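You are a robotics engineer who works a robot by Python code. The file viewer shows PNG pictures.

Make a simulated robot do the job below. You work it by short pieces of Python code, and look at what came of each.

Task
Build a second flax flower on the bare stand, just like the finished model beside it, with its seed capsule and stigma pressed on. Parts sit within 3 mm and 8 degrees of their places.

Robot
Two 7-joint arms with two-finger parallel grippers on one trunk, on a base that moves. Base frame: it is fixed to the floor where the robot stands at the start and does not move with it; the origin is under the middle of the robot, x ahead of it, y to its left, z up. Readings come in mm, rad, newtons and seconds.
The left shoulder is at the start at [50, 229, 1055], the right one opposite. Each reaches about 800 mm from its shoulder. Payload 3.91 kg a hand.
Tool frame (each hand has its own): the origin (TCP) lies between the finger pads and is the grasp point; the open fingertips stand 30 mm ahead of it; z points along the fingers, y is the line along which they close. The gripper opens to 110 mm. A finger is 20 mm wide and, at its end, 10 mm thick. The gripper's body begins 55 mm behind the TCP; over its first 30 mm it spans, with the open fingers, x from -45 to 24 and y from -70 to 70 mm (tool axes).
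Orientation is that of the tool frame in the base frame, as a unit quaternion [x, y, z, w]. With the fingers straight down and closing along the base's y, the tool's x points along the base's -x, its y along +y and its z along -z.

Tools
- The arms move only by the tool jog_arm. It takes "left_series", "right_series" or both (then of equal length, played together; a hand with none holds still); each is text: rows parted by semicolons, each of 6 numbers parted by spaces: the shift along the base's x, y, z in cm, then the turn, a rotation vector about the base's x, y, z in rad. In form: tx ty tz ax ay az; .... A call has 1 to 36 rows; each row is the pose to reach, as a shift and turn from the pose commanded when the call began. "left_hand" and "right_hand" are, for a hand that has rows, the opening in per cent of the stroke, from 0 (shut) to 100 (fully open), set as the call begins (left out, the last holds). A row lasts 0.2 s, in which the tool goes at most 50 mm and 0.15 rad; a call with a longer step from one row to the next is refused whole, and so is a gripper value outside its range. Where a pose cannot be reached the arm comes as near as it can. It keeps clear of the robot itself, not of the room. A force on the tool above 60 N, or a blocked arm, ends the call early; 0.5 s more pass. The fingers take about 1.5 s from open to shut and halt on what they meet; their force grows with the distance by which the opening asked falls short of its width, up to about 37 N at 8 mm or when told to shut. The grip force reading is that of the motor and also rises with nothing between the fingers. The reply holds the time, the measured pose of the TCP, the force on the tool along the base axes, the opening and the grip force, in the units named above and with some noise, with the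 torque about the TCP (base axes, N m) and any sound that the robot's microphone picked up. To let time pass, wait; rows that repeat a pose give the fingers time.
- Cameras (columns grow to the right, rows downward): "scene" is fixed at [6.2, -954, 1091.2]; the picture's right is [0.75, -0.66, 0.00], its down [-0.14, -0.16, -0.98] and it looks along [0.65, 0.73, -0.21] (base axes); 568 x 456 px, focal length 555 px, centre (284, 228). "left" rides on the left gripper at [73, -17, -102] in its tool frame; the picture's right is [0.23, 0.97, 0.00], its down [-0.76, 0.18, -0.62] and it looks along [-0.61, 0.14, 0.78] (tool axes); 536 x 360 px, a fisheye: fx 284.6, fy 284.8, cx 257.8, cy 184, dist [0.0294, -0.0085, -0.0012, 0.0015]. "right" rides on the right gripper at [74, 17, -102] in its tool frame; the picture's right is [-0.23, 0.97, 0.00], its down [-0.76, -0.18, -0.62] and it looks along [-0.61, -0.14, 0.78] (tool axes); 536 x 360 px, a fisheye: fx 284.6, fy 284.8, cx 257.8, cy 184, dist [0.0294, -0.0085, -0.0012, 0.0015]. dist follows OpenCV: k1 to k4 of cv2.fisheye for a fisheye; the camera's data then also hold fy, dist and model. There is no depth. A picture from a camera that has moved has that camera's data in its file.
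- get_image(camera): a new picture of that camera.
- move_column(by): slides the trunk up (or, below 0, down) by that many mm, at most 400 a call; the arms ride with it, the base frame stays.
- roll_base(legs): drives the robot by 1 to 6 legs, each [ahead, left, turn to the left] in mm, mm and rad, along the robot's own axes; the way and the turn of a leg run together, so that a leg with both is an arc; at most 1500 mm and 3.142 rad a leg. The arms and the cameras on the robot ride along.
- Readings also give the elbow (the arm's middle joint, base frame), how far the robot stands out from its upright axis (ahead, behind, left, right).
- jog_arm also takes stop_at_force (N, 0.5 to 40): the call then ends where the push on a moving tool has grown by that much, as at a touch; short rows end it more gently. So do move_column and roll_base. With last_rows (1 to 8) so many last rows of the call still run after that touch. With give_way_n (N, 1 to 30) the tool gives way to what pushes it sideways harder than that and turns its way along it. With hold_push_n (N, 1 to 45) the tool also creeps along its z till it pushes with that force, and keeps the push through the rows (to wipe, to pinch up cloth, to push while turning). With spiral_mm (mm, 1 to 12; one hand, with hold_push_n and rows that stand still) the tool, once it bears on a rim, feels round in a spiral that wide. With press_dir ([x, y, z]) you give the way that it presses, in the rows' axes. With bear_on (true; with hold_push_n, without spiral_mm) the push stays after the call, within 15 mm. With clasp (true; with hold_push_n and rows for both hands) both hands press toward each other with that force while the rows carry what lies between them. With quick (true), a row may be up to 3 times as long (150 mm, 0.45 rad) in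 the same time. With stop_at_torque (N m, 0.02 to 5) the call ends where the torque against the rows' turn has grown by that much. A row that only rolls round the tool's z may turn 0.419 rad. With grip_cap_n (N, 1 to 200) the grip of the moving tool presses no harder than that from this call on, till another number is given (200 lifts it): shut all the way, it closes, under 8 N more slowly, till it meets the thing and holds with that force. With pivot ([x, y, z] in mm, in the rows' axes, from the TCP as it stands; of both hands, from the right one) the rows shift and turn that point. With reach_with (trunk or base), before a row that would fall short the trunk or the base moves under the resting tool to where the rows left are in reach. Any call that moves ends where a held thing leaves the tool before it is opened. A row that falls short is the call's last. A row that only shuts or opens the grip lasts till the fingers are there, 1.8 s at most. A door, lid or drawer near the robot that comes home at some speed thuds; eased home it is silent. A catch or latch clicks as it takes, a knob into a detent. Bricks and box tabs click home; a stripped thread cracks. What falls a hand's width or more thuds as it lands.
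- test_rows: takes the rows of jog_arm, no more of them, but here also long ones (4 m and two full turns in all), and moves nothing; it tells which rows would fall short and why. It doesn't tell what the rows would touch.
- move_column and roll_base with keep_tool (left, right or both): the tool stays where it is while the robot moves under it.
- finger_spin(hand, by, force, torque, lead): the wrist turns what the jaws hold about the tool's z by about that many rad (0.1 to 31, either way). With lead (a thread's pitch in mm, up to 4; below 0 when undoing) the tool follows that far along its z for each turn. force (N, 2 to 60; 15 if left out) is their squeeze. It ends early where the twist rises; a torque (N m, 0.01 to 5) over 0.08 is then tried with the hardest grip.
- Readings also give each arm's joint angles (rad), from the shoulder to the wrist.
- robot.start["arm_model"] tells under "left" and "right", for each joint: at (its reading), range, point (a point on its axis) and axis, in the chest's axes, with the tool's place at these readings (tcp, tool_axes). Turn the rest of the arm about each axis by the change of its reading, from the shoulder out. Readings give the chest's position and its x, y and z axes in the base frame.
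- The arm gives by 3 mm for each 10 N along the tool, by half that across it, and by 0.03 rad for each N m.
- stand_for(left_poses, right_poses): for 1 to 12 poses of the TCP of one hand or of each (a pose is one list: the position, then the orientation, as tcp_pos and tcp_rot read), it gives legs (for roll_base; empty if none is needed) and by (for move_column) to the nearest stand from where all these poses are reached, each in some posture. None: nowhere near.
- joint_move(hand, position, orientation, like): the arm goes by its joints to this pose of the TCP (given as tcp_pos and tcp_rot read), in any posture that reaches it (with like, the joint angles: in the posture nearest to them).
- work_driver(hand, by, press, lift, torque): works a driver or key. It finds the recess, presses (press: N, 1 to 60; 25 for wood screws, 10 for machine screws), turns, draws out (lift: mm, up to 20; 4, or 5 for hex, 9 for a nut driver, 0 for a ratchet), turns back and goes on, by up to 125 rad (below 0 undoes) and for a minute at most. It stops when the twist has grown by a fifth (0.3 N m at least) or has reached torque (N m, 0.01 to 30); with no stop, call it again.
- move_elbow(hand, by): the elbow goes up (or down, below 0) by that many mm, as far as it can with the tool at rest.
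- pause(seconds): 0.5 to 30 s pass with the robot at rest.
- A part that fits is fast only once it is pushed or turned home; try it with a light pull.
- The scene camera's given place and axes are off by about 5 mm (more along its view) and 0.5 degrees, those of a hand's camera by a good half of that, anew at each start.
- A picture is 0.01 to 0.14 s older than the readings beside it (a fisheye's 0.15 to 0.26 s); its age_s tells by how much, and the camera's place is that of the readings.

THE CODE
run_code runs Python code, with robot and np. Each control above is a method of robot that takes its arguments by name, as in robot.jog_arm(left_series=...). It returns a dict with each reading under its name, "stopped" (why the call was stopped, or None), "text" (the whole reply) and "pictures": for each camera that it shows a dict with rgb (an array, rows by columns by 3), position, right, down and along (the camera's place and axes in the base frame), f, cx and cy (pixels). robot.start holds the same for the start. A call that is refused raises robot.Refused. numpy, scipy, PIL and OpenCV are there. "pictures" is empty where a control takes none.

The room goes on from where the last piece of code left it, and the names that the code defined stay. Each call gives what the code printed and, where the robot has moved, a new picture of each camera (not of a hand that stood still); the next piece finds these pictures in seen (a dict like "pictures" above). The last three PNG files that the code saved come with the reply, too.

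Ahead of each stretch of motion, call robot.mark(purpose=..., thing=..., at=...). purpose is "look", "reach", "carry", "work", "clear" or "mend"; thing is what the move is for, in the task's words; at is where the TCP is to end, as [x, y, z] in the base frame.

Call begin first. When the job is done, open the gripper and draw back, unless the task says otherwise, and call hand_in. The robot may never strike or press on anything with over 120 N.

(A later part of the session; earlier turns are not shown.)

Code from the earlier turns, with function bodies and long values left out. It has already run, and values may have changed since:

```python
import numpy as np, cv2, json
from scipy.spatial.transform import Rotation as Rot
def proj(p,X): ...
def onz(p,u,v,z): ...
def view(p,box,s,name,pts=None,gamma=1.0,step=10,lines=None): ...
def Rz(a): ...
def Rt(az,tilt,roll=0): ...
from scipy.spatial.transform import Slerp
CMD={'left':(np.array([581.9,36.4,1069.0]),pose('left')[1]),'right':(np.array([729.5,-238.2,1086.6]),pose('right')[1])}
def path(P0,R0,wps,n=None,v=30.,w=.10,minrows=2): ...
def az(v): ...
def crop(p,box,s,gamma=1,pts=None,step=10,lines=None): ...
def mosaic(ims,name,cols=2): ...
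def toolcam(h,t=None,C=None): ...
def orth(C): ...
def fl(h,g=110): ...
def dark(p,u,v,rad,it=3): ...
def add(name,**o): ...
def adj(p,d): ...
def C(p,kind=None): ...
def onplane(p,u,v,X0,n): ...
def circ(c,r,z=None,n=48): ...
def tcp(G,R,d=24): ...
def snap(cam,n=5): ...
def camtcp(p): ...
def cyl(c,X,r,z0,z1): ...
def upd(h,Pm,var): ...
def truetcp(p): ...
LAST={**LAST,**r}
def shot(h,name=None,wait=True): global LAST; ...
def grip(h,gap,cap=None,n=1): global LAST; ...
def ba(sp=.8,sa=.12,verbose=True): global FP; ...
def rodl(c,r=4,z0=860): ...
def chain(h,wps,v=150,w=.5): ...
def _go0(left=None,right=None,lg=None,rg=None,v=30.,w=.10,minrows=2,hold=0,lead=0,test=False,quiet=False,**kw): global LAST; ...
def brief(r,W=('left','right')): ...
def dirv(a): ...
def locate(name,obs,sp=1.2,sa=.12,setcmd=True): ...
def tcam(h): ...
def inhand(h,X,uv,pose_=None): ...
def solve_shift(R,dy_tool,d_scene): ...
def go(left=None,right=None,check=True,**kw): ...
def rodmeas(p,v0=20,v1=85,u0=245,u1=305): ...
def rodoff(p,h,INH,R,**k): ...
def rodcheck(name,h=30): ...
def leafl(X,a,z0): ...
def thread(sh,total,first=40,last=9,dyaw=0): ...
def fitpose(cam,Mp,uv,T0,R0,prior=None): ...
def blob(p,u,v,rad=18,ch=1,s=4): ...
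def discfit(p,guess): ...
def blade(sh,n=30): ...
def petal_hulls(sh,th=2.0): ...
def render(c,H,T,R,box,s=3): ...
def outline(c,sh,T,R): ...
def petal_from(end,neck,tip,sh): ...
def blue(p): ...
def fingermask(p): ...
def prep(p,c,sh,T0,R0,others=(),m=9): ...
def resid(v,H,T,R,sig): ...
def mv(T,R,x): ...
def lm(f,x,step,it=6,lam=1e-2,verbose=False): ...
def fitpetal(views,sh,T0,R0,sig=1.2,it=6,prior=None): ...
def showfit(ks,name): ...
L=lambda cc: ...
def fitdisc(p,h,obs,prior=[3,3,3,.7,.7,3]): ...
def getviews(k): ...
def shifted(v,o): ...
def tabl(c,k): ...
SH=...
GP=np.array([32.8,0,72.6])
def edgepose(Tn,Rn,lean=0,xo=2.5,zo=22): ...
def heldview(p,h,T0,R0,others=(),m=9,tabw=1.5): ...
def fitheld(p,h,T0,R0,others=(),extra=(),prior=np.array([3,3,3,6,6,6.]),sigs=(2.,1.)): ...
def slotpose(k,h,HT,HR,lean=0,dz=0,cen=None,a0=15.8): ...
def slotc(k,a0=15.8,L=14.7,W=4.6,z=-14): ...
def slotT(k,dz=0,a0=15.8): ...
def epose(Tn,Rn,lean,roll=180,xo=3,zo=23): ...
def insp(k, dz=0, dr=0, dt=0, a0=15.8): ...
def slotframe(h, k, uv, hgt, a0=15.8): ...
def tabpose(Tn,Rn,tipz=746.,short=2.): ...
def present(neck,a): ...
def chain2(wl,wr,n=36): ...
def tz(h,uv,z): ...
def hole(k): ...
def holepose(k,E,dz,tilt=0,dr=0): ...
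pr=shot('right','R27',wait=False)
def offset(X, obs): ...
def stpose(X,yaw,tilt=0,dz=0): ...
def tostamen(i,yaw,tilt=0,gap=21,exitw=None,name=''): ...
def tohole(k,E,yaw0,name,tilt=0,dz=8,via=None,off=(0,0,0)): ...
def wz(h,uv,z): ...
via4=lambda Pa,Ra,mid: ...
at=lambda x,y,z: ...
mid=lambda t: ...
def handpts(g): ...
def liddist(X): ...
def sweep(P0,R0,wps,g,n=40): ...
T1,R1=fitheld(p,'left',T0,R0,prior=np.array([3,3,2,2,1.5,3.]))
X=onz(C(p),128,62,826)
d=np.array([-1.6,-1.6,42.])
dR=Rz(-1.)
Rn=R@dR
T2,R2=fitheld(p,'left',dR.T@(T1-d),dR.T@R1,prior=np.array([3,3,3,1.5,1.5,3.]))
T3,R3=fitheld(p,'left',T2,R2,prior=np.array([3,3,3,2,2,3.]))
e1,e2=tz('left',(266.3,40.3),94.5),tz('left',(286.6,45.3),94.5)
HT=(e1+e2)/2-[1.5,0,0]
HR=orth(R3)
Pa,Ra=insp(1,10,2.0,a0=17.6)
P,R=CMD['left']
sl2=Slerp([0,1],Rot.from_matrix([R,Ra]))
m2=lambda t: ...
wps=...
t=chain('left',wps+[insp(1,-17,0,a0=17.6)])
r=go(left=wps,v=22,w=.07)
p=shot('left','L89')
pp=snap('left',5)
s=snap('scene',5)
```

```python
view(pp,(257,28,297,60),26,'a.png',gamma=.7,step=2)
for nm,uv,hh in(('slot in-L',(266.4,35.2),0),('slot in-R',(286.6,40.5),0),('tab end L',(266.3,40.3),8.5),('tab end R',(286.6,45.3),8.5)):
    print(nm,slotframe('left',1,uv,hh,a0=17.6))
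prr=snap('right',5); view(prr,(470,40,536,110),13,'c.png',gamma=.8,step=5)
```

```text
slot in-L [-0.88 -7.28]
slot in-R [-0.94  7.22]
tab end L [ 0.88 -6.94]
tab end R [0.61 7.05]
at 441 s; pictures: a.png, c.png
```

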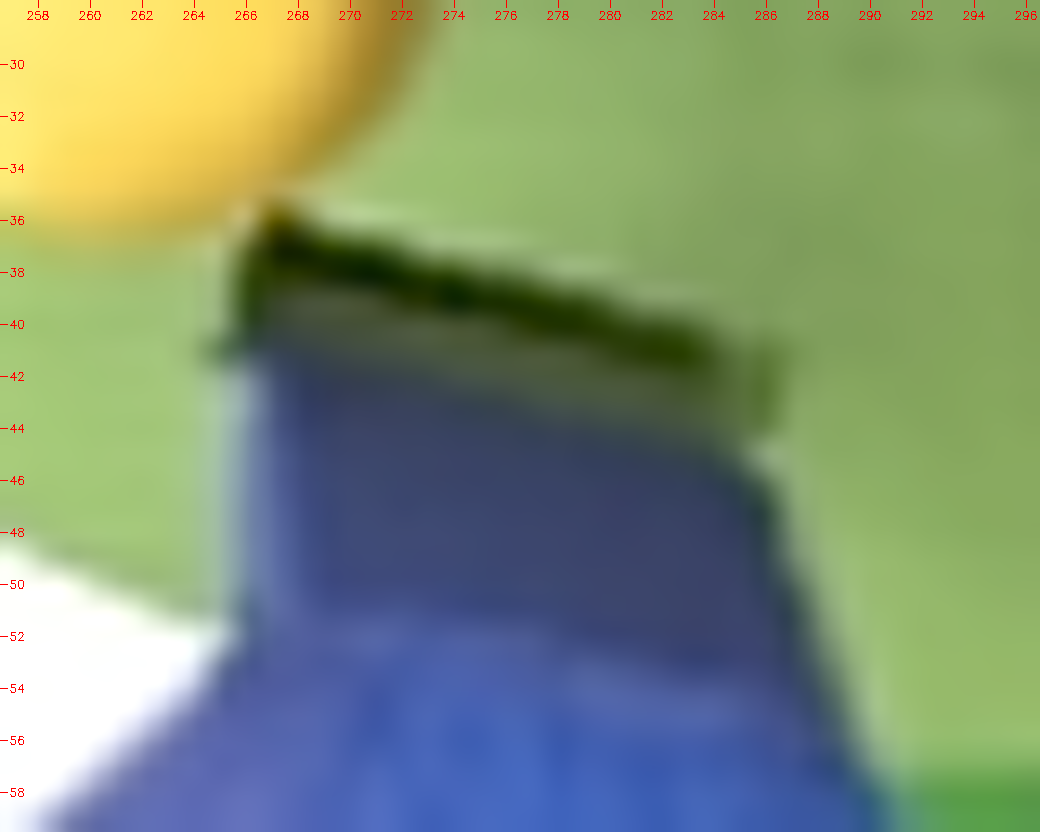

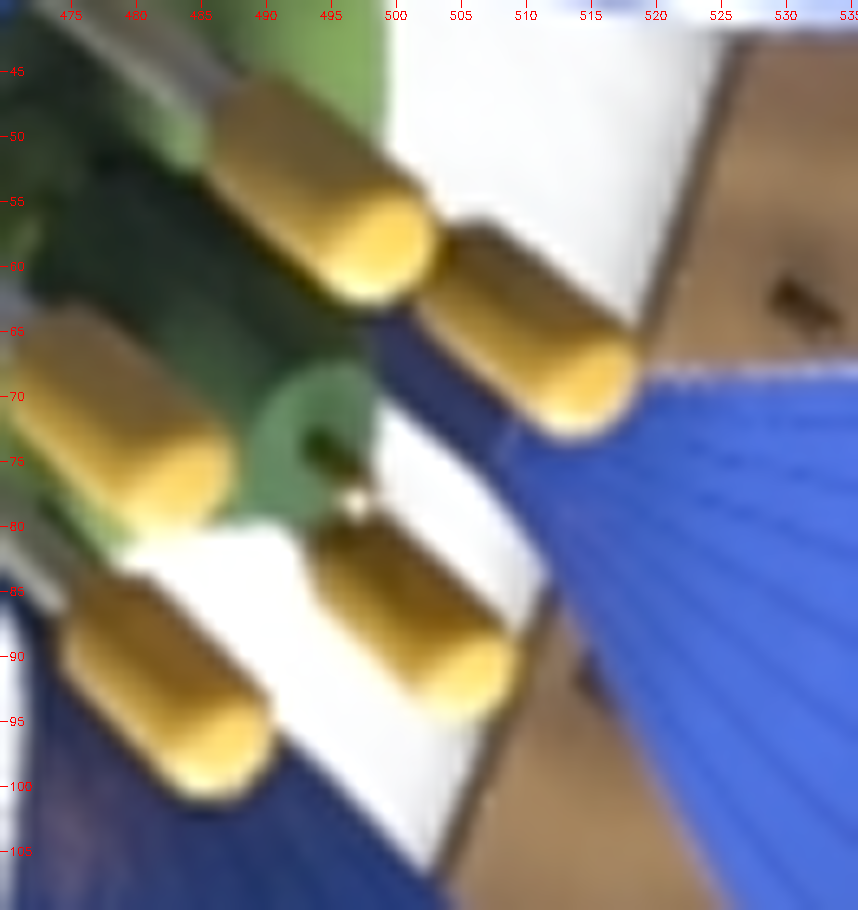

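```python
P,R=CMD['left']; Pn=P-.85*dirv(89.6)-.1*dirv(179.6)+[0,0,-6]
r=go(left=[(Pn,R)],v=3)
p=shot('left','L90'); pp=snap('left',5)
view(pp,(257,28,297,60),26,'a.png',gamma=.7,step=2)
```

```text
4 rows: every row is in reach
left pos [ 705.5 -215.2 1010.1] err [-1.9   0.14 -0.48] rot err [0.05 0.06 0.33] F [-0.1, 0.0, 0.3]  gap 71.5 grip 12.6 q [ 1.99 -0.09 -1.61  1.41 -1.15  1.62 -0.06] elbow [662.5, 74.5, 1191.0]
stopped: None | chest [334.4, -110.7, 1067.5] | t 441.6 {}
left cam-tcp [ 705.71 -218.47 1010.36] vs cmd [-1.4  -3.15 -0.15] [-0.07  0.12  0.2 ]
at 442 s; pictures: scene, left, a.png
```

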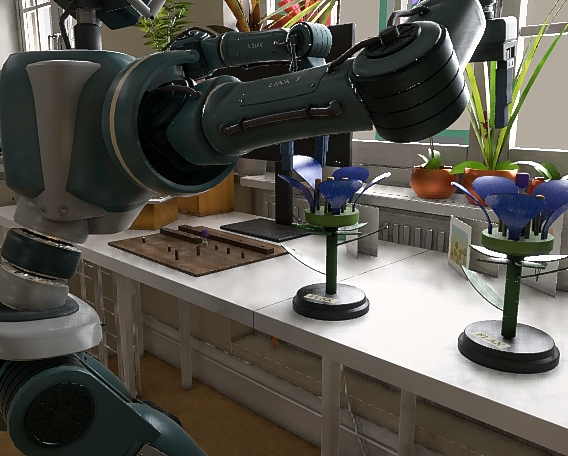

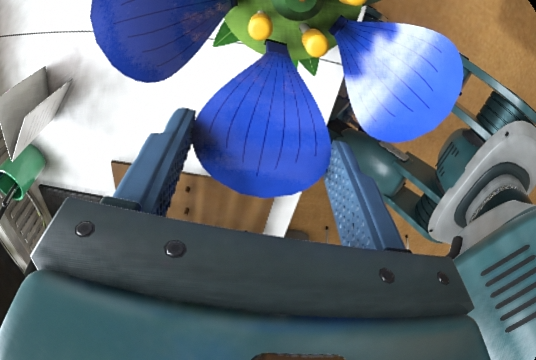

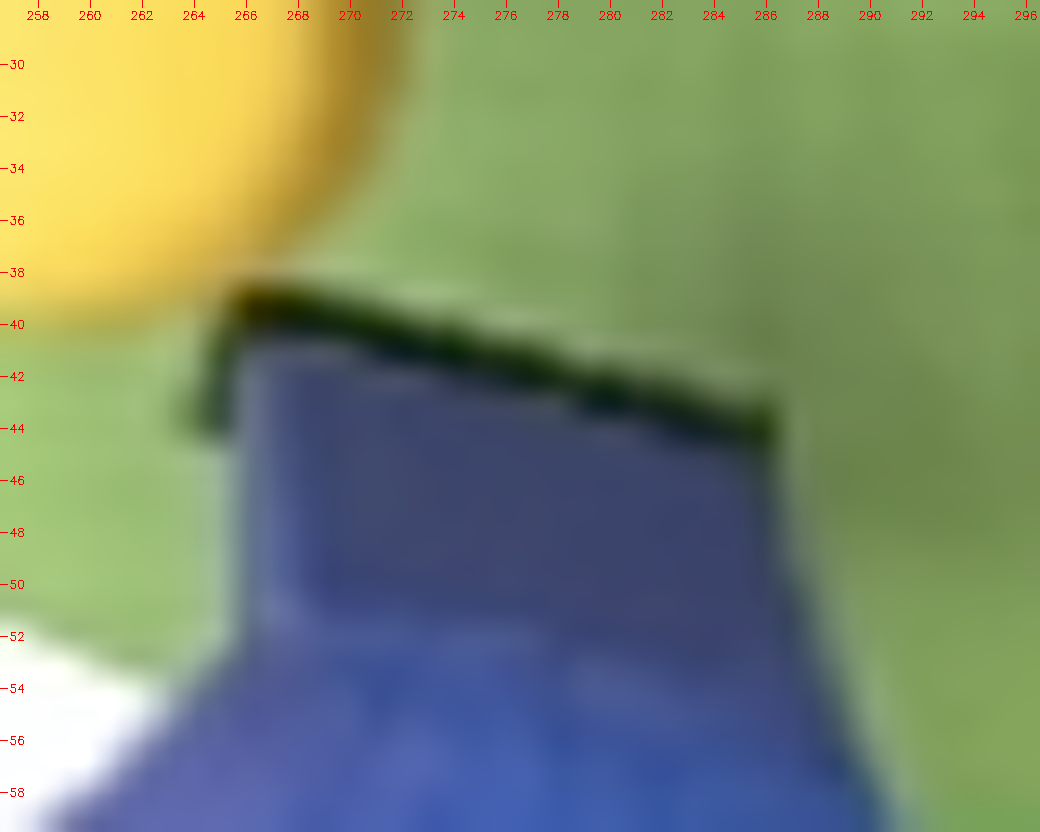

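```python
P,R=CMD['left']; z0=P[2]; Pn=P+R@[.1,-.35,0]
r=go(left=[(Pn+[0,0,-.8],R),(Pn+[0,0,-21.5],R)],v=1.4,stop_at_force=2.0)
print(z0-CMD['left'][0][2])
p=shot('left','L91'); print(LAST['left_mean force'])
view(p,(150,0,380,215),5,'a.png',gamma=.8,step=10,lines=[outline(tcam('left'),SH,T3,R3)])
s=snap('scene',5); view(s,(265,130,405,240),8,'b.png',gamma=.7)
```

```text
18 rows: every row is in reach
left pos [ 706.3 -217.7  993. ] err [0. 0. 0.] rot err [0. 0. 0.] F [0.3, 0.4, 0.9]  gap 71.5 grip 12.5 q [ 1.98 -0.09 -1.65  1.43 -1.16  1.57 -0.06] elbow [664.1, 72.6, 1192.1]
stopped: stopped in row 17 (left hand): the force on the tool changed by as much as was asked; the commanded pose now lies on the row's line, as far along as the tool got | chest [334.3, -110.7, 1067.7] | t 446.1 {}
cmd now [ 707.46 -215.42  993.01]
17.494361684383534
left cam-tcp [ 707.46 -217.25  991.08] vs cmd [-0.   -1.84 -1.93] [-0.13  0.11  0.19]
[0.17, 0.28, 0.98]
at 447 s; pictures: scene, left, a.png, b.png
```

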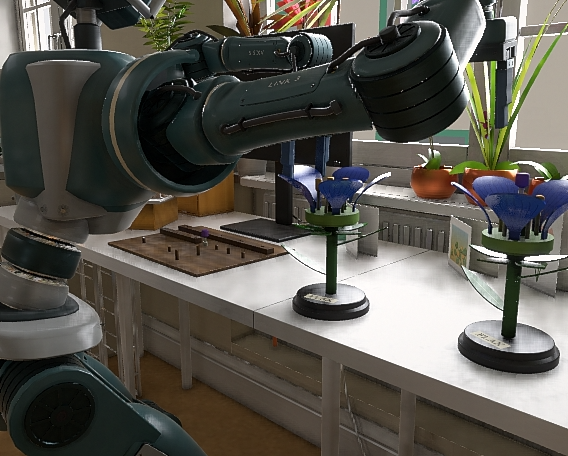

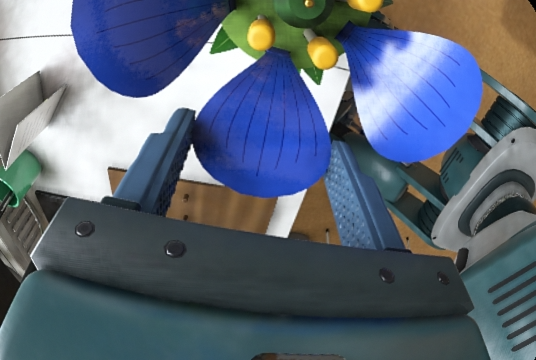

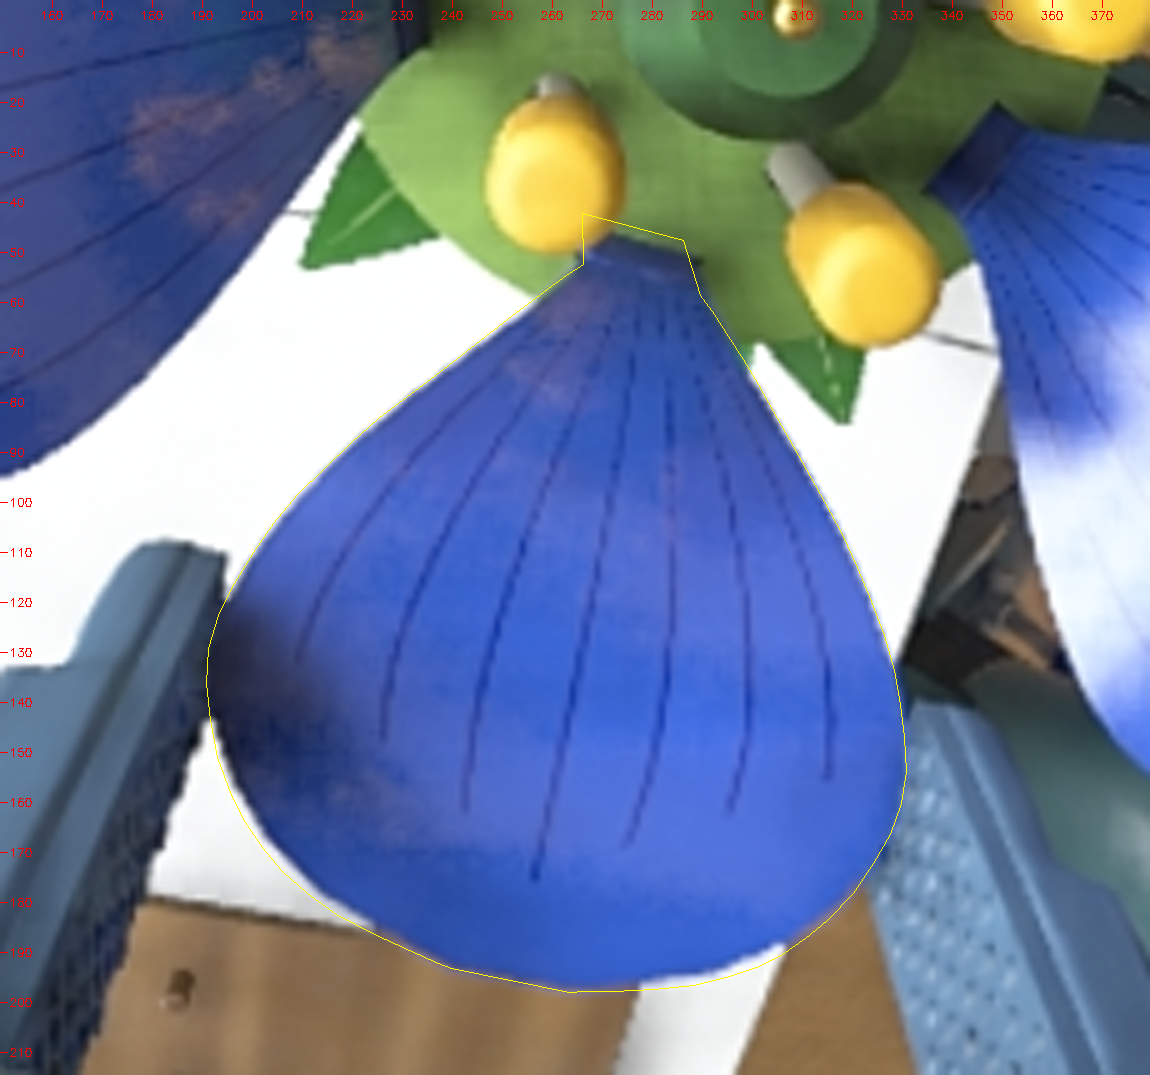

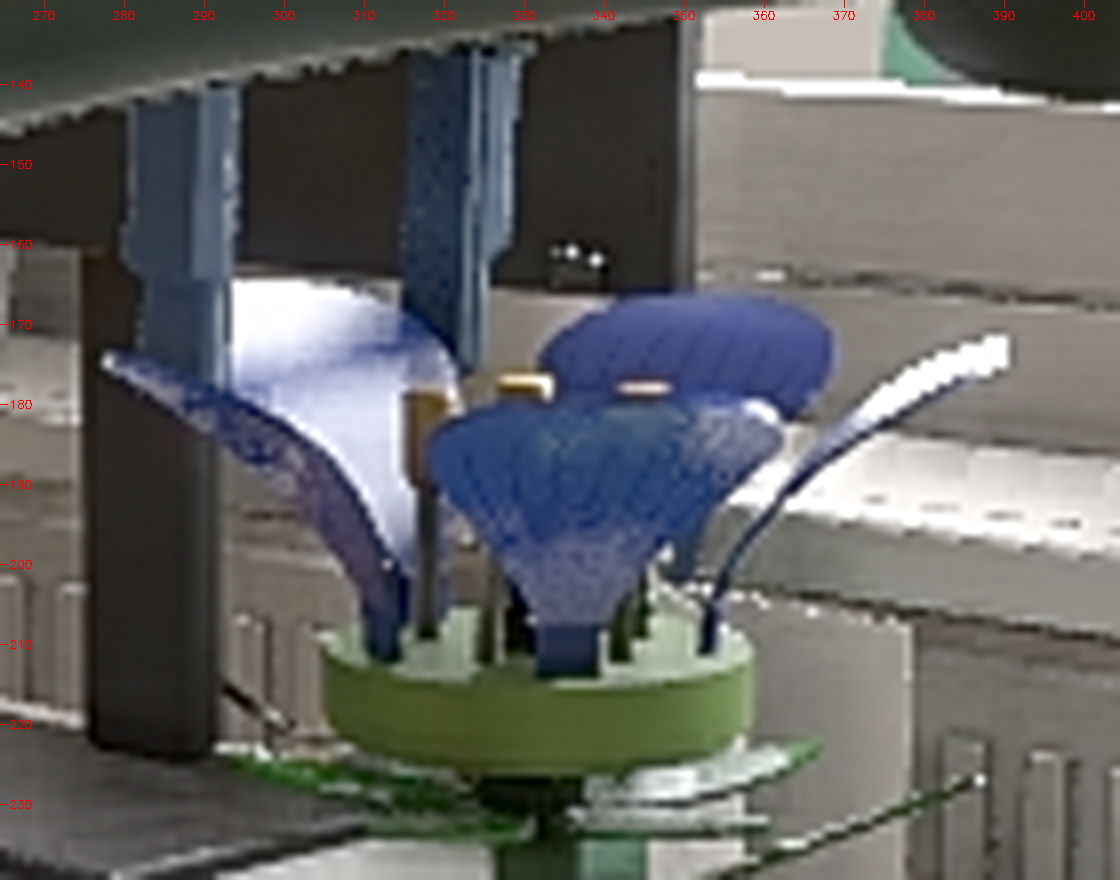

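```python
P,R=CMD['left']; SR=Rt(105,0); Sg=np.array([770.7,219.2,796.]); Sa=Sg+[0,0,30]
Rf=Rt(80,0); Pf=np.array([707,-286.9,955+55.])
wps=[(P+[0,0,28],R),(P+[4,30,44],R),(np.array([735,-40,985.]),Rt(95,0)),(Sa+[-5,-45,40],SR),(Sa,SR)]
t=chain('left',wps+[(Sg,SR),(Sg+[0,0,50],SR),(np.array([740,0,990.]),Rt(92,0)),(Pf+[4,100,44],Rf),(Pf+[0,20,30],Rf),(Pf+[0,0,16],Rf),(Pf+[0,0,-6],Rf),(Pf+[0,0,30],Rf)]); print(t); assert 'every row' in t
robot.mark(purpose='clear',thing='fifth petal, seated in its slot',at=[float(x) for x in P+[0,8,40]])
grip('left',79)
r=go(left=[(P+[0,0,26],R),(P+[1,8,38],R)],v=14)
robot.mark(purpose='reach',thing='stigma on the board',at=[float(x) for x in Sg])
r=go(left=[(P+[6,44,44],R)]+wps[2:],v=26,w=.08,lg=30)
p=shot('left','L92'); prr=snap('right',5)
view(p,(215,80,315,180),9,'a.png',gamma=.8,step=5); view(prr,(420,0,536,120),8,'c.png',gamma=.8)
s=snap('scene',5); view(s,(265,150,568,260),4,'b.png',gamma=.7)
```

```text
every row is in reach
left pos [ 706.3 -217.8  992.9] err [-1.16 -2.38 -0.11] rot err [0.05 0.07 0.25] F [1.3, 0.8, -0.1] [-0.31, 0.01, 0.22] gap 79.4 grip 0.0 q [ 1.98 -0.09 -1.65  1.43 -1.16  1.57 -0.06] elbow [664.1, 72.6, 1192.1]
right pos [ 690.4 -544.8 1093.4] err [ 0.32  0.17 -1.18] rot err [-0.09 -0.24 -0.18] F [-0.4, 0.6, 0.3] [-0.04, 0.38, 0.19] gap 80.1 grip 0.0 q [ 2.45  1.44 -1.8   1.83 -1.34  1.98 -2.84] elbow [424.6, -645.6, 1113.4]
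stopped: None | chest [334.3, -110.7, 1067.8] | t 447.2 {}
5 rows: every row is in reach
left pos [ 709.5 -207.3 1031.2] err [1.04 0.12 0.19] rot err [-0.11  0.23  0.18] F [0.2, -0.5, -0.3]  gap 79.4 grip 0.0 q [ 2.03 -0.06 -1.6   1.41 -1.12  1.65 -0.09] elbow [660.4, 77.9, 1204.5]
stopped: None | chest [334.3, -110.6, 1067.8] | t 448.6 {}
22 rows: every row is in reach
left pos [770.9 219.4 825.4] err [ 0.2  0.2 -0.6] rot err [-0.11  0.23  0.11] F [0.1, 0.7, -0.3]  gap 30.6 grip 0.0 q [ 1.7   1.12 -1.91  1.83 -1.57  1.34 -0.61] elbow [534.1, 389.6, 1084.0]
stopped: None | chest [334.4, -110.7, 1070.5] | t 453.4 {}
left cam-tcp [769.71 217.45 826.08] vs cmd [-1.03 -1.79  0.21] [0.01 0.1  0.07]
at 454 s; pictures: scene, left, a.png, c.png, b.png
```

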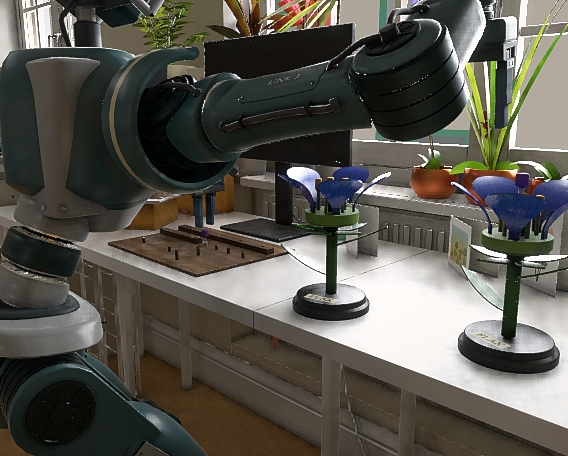

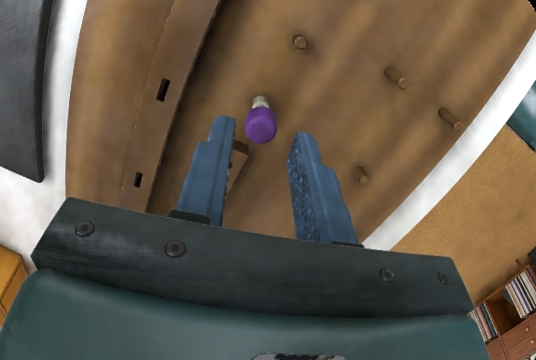

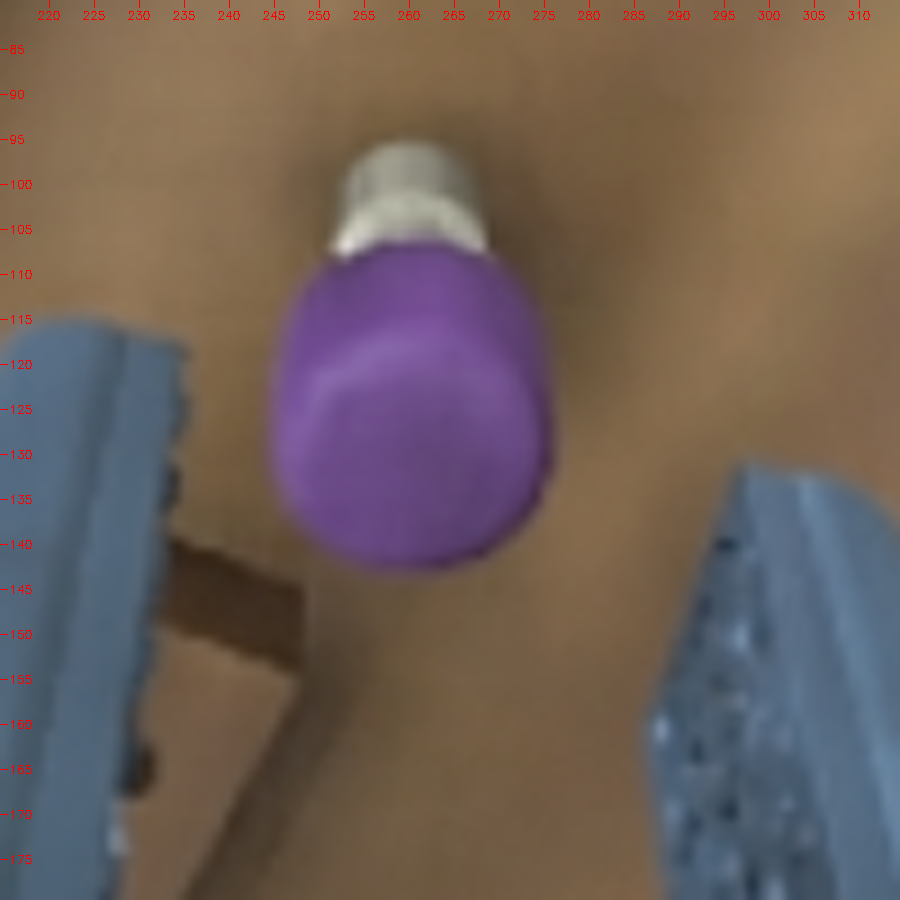

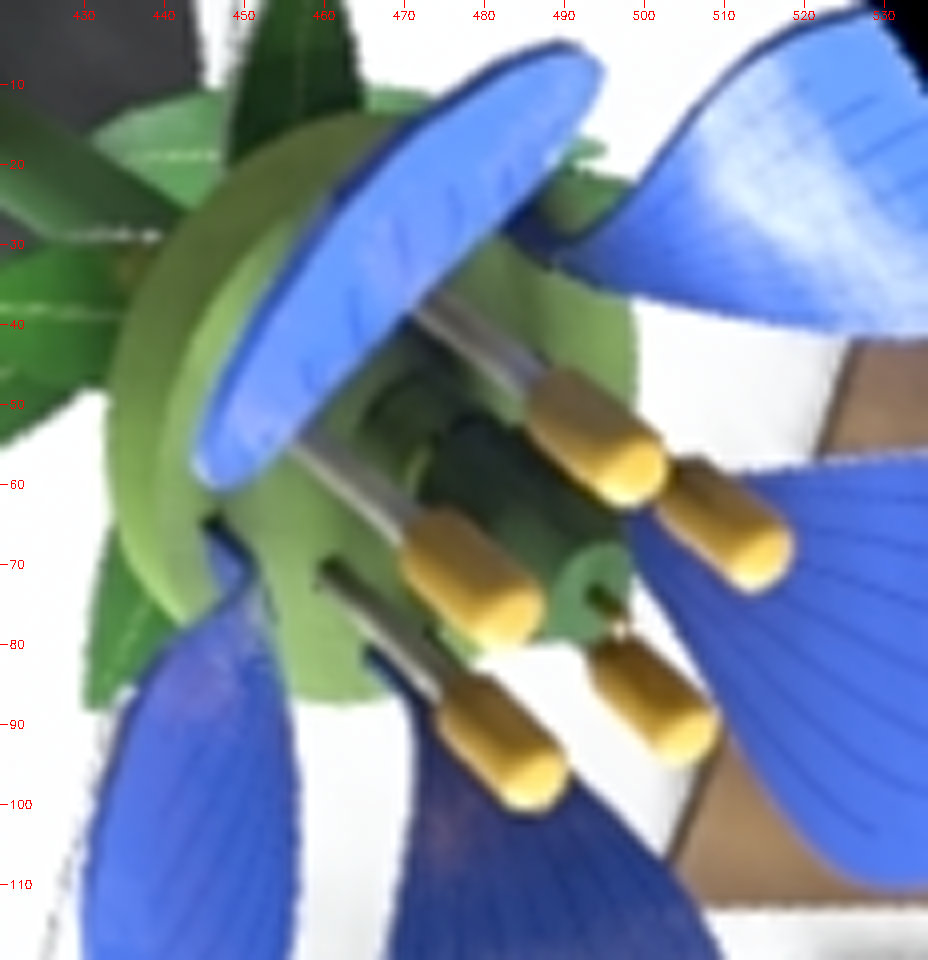

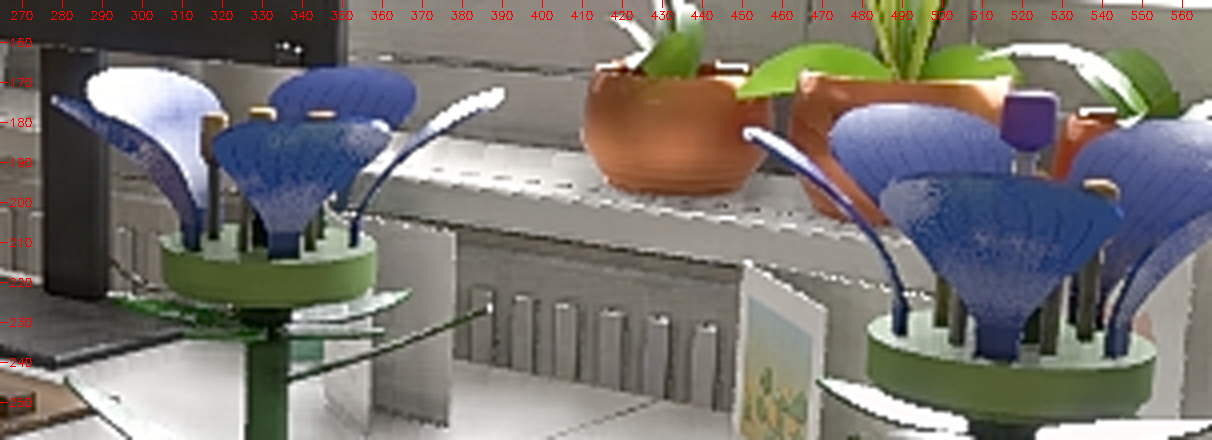

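```python
top=tz('left',(260.6,130),43.5); base=tz('left',(260.2,102),84.5); print(top,base)
P,R=CMD['left']; an=top*.7+base*.3; d=np.array([an[0],an[1]-.3,30.]); print(d)
r=go(left=[(P+R@[d[0],d[1],8],R),(P+R@d,R)],v=9)
p=shot('left','L93')
view(p,(215,100,315,200),9,'a.png',gamma=.8,step=5)
```

```text
[-1.24 -0.35 43.5 ] [-0.81 -0.44 84.5 ]
[-1.11 -0.68 30.  ]
5 rows: every row is in reach
left pos [770.4 219.9 795.7] err [-0.71 -0.59 -0.17] rot err [0.05 0.25 0.11] F [0.9, 0.5, -0.5]  gap 30.6 grip 0.0 q [ 1.63  1.11 -1.92  1.8  -1.61  1.28 -0.61] elbow [540.4, 388.4, 1075.9]
stopped: None | chest [334.3, -110.7, 1070.5] | t 455.2 {}
left cam-tcp [770.69 217.05 795.8 ] vs cmd [-0.29 -3.33 -0.04] [-0.05  0.09  0.2 ]
at 456 s; pictures: scene, left, a.png
```

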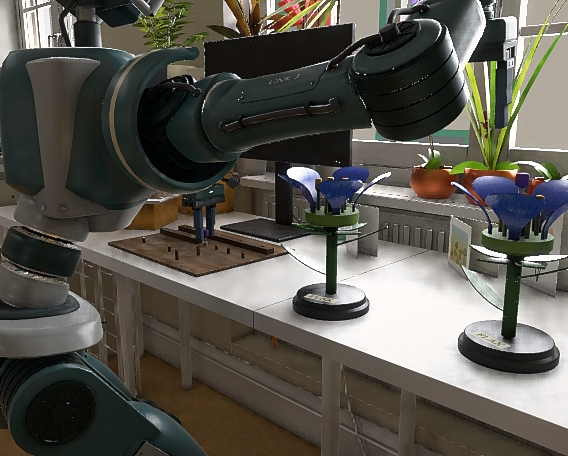

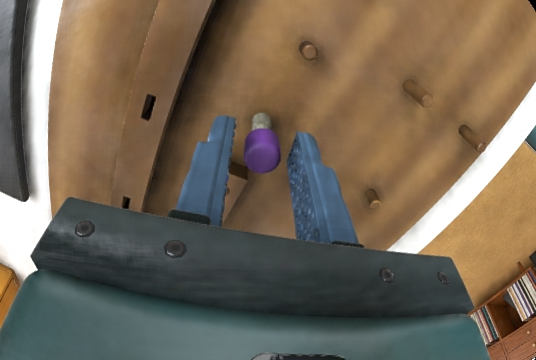

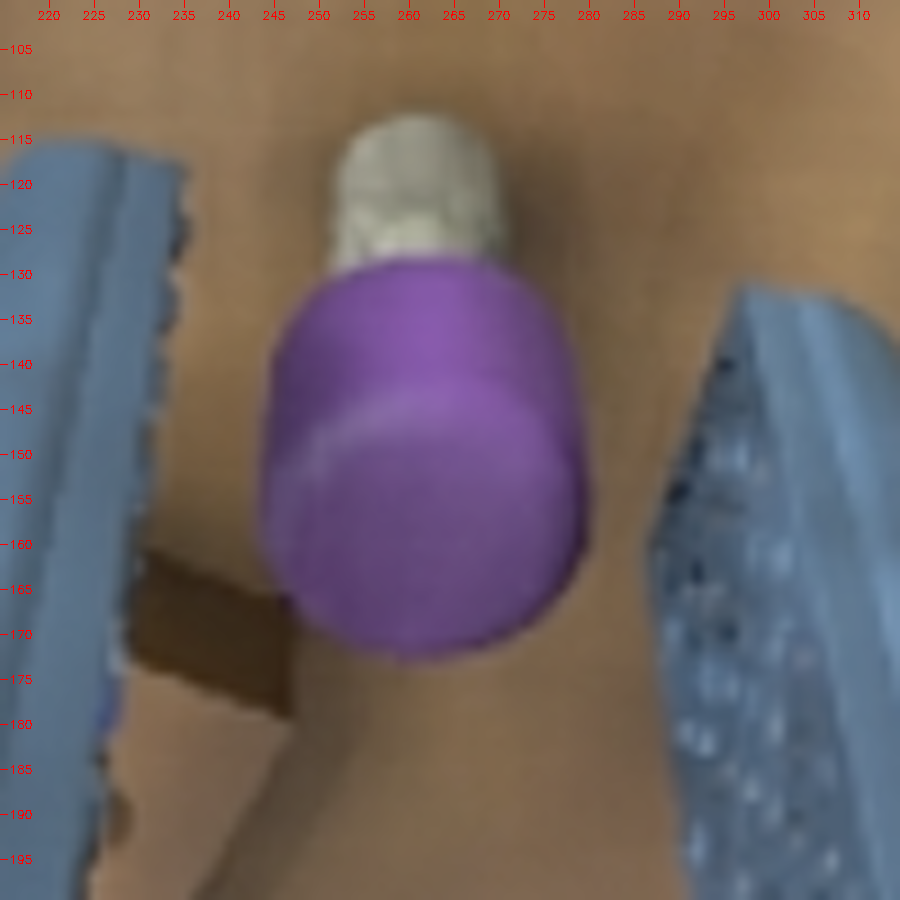

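```python
print(tz('left',(261.7,158.3),13.5),tz('left',(261,120),54.5))
r=grip('left',0,cap=28); assert 14<r['left_finger_gap']<20
p=shot('left','L94'); pp=snap('left',5)
t=tcam('left'); Eb=tz('left',(261.2,120),54.5)
view(pp,(240,105,285,180),14,'a.png',gamma=.8,step=5,lines=[proj(t,circ(Eb,5.5)),proj(t,circ([Eb[0],Eb[1],14.5],9))])
```

```text
[-0.6  -0.18 13.5 ] [-0.2  -0.28 54.5 ]
left pos [770.5 219.9 796. ] err [-0.48 -0.48  0.16] rot err [-0.09  0.07  0.11] F [0.3, 0.4, 0.5] [-0.05, 0.11, -0.04] gap 16.2 grip 26.5 q [ 1.63  1.11 -1.92  1.8  -1.61  1.28 -0.61] elbow [535.2, 388.7, 1075.6]
right pos [ 690.4 -544.8 1093.3] err [ 0.32  0.17 -1.28] rot err [-0.09 -0.24 -0.18] F [-0.1, -0.3, -0.2] [0.04, -0.29, 0.15] gap 80.1 grip 0.0 q [ 2.44  1.45 -1.81  1.84 -1.34  1.98 -2.84] elbow [426.6, -644.0, 1110.7]
stopped: None | chest [334.4, -110.7, 1070.5] | t 456.7 {}
left cam-tcp [770.78 217.13 795.89] vs cmd [-0.2  -3.25  0.05] [-0.05  0.08  0.22]
at 457 s; pictures: scene, left, a.png
```

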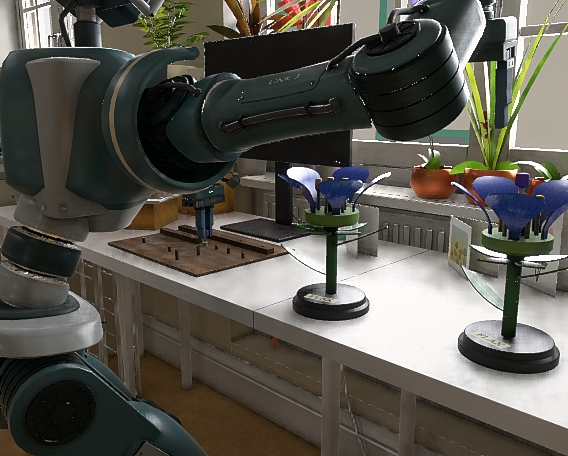

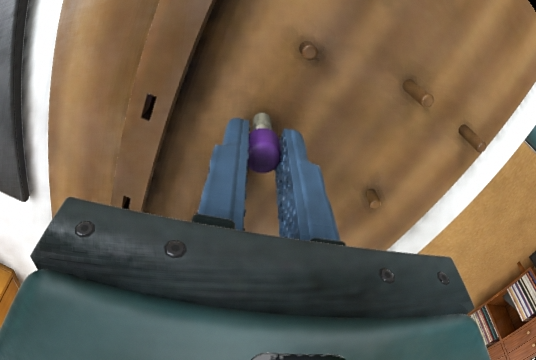

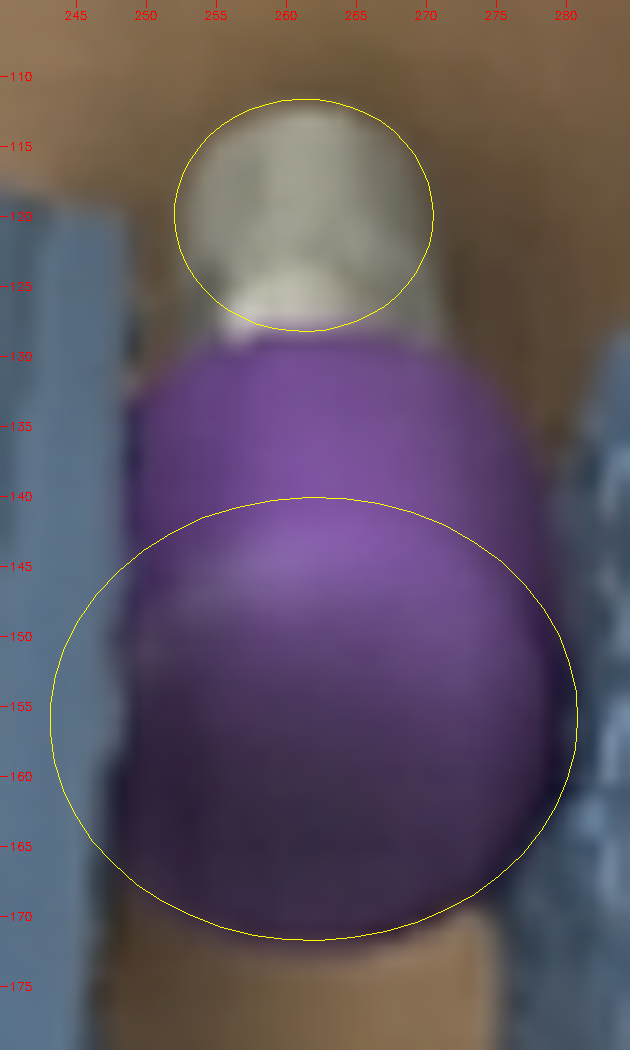

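```python
E=np.array([-.3,0,54.5]); PIN=np.array([707,-286.9,963.])
P,R=CMD['left']; Pa=PIN+[0,1,15]-Rf@E
wps=[(P+[0,0,22],R),(P+[-3,-20,65],R),(np.array([738,0,995.]),Rt(92,0)),(Pa+[4,105,24],Rf),(Pa+[0,24,12],Rf),(Pa,Rf)]
robot.mark(purpose='carry',thing='stigma to the pin on the seed capsule',at=[float(x) for x in PIN+[0,0,-8]-Rf@E])
r=go(left=wps,v=23,w=.08)
p=shot('left','L95'); pp=snap('left',5); prr=snap('right',5)
view(pp,(235,85,290,140),17,'a.png',gamma=.8,step=5); view(prr,(480,60,536,110),17,'c.png',gamma=.8,step=5,pts=[proj(C(pr),PIN),proj(C(pr),PIN+[0,0,-8])])
s=snap('scene',5); view(s,(315,150,350,190),24,'b.png',gamma=.7,step=2,pts=[proj(C(s),PIN)])
```

```text
31 rows: every row is in reach
left pos [ 706.2 -287.3 1032. ] err [-0.75 -1.1  -0.5 ] rot err [0.12 0.4  0.43] F [-0.2, 0.1, -0.7]  gap 16.2 grip 26.3 q [ 2.01 -0.31 -1.57  1.1  -1.13  1.64 -0.31] elbow [643.9, 4.2, 1193.1]
stopped: None | chest [334.9, -111.9, 1070.4] | t 463.8 {}
left cam-tcp [ 705.97 -287.87 1031.58] vs cmd [-0.86 -1.49 -0.84] [0.12 0.19 0.45]
at 464 s; pictures: scene, left, a.png, c.png, b.png
```

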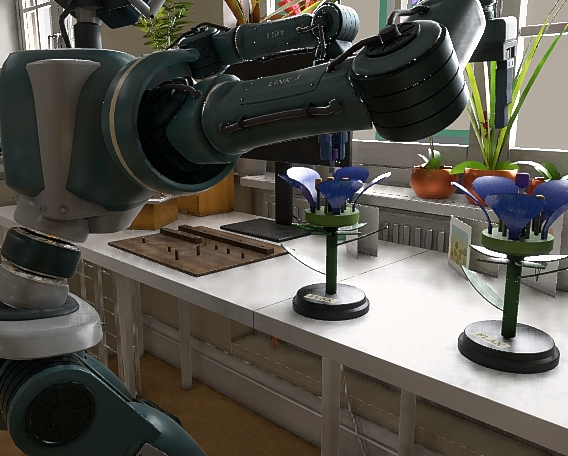

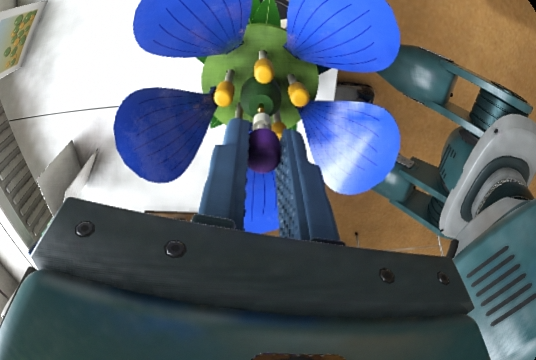

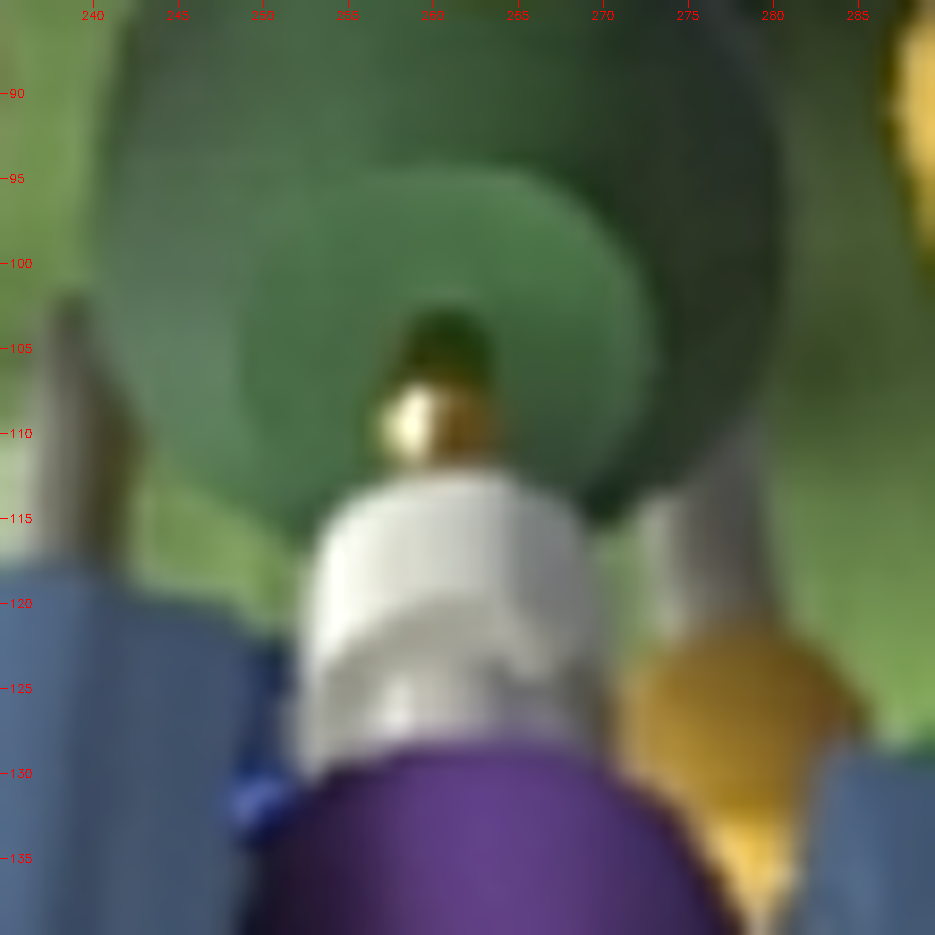

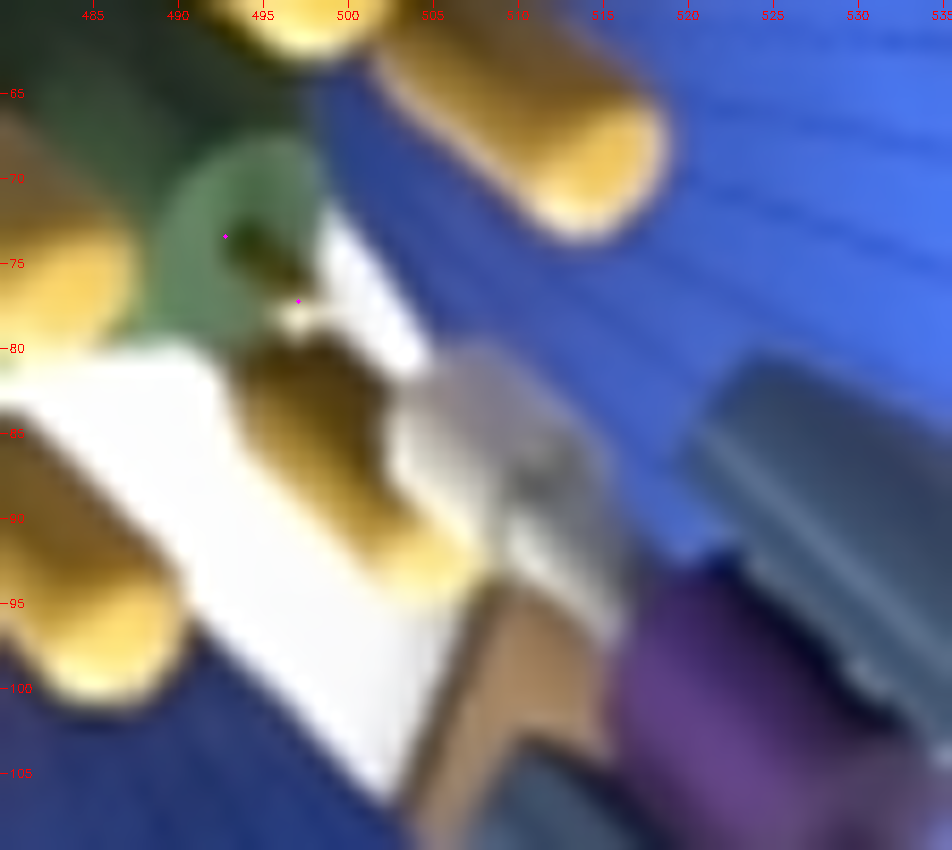

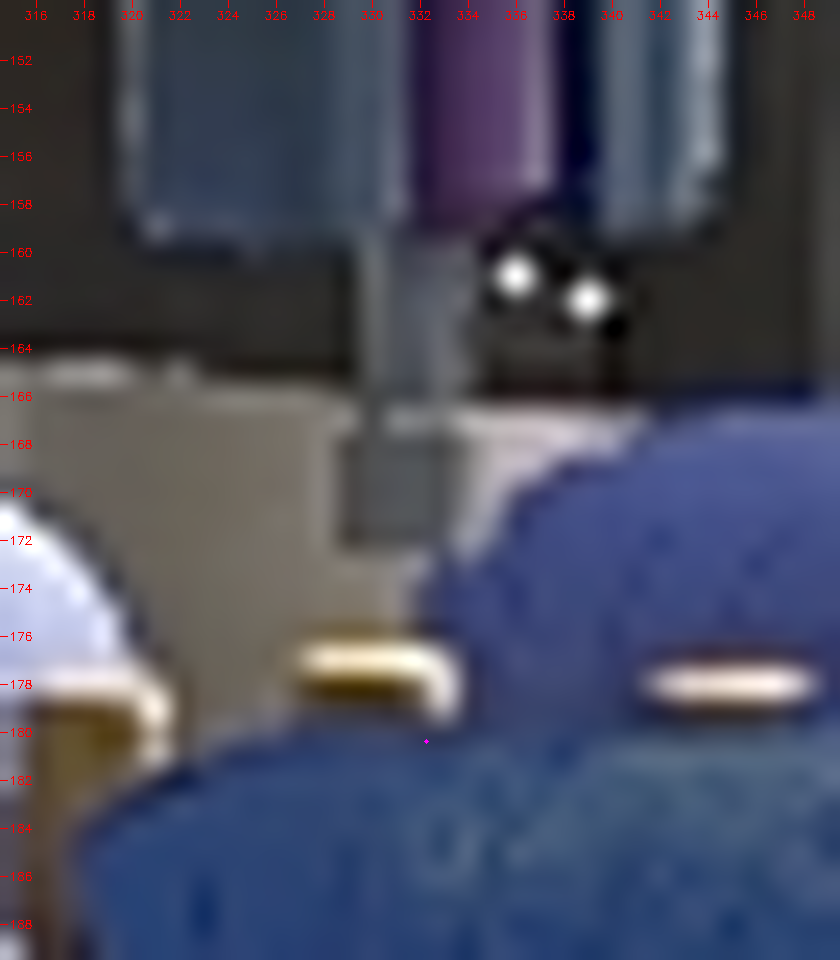

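```python
CT=PIN+[0,0,-8]
d=offset(CT,[(C(p),(260.9,105.6),(261.3,120.2),1),(C(pr),(493.8,73.7),(506.0,84.2),.7),(C(s),None,(331.6,172.2),.5)])
print(tz('left',(260.9,105.6),76.6),tz('left',(261.3,120.2),54.5))
```

```text
offset [-0.17  0.34 21.62] res [ 0.06  0.06 -0.06  0.08  0.29  0.19]
[-0.12 -0.17 76.6 ] [-0.29 -0.07 54.5 ]
at 464 s; pictures: none, as the robot has not moved
```

```python
P,R=CMD['left']; Pn=P+[.2,-.3,-11.5]
r=go(left=[(Pn,R)],v=3)
p=shot('left','L96'); pp=snap('left',5); prr=snap('right',5)
view(pp,(235,85,290,140),17,'a.png',gamma=.8,step=5); view(prr,(480,60,520,100),23,'c.png',gamma=.8,step=2)
s=snap('scene',5); view(s,(315,150,350,190),24,'b.png',gamma=.7,step=2,pts=[proj(C(s),PIN)])
```

```text
6 rows: every row is in reach
left pos [ 706.4 -288.  1021.2] err [-0.62 -1.32  0.28] rot err [0.1  0.24 0.51] F [0.6, 0.2, 0.3]  gap 16.2 grip 26.8 q [ 1.99 -0.31 -1.58  1.11 -1.14  1.62 -0.31] elbow [648.0, 6.3, 1186.1]
stopped: None | chest [334.9, -111.7, 1070.4] | t 465.9 {}
left cam-tcp [ 707.96 -290.1  1021.58] vs cmd [ 1.03 -3.23  0.62] [0.05 0.22 0.48]
at 466 s; pictures: scene, left, a.png, c.png, b.png
```

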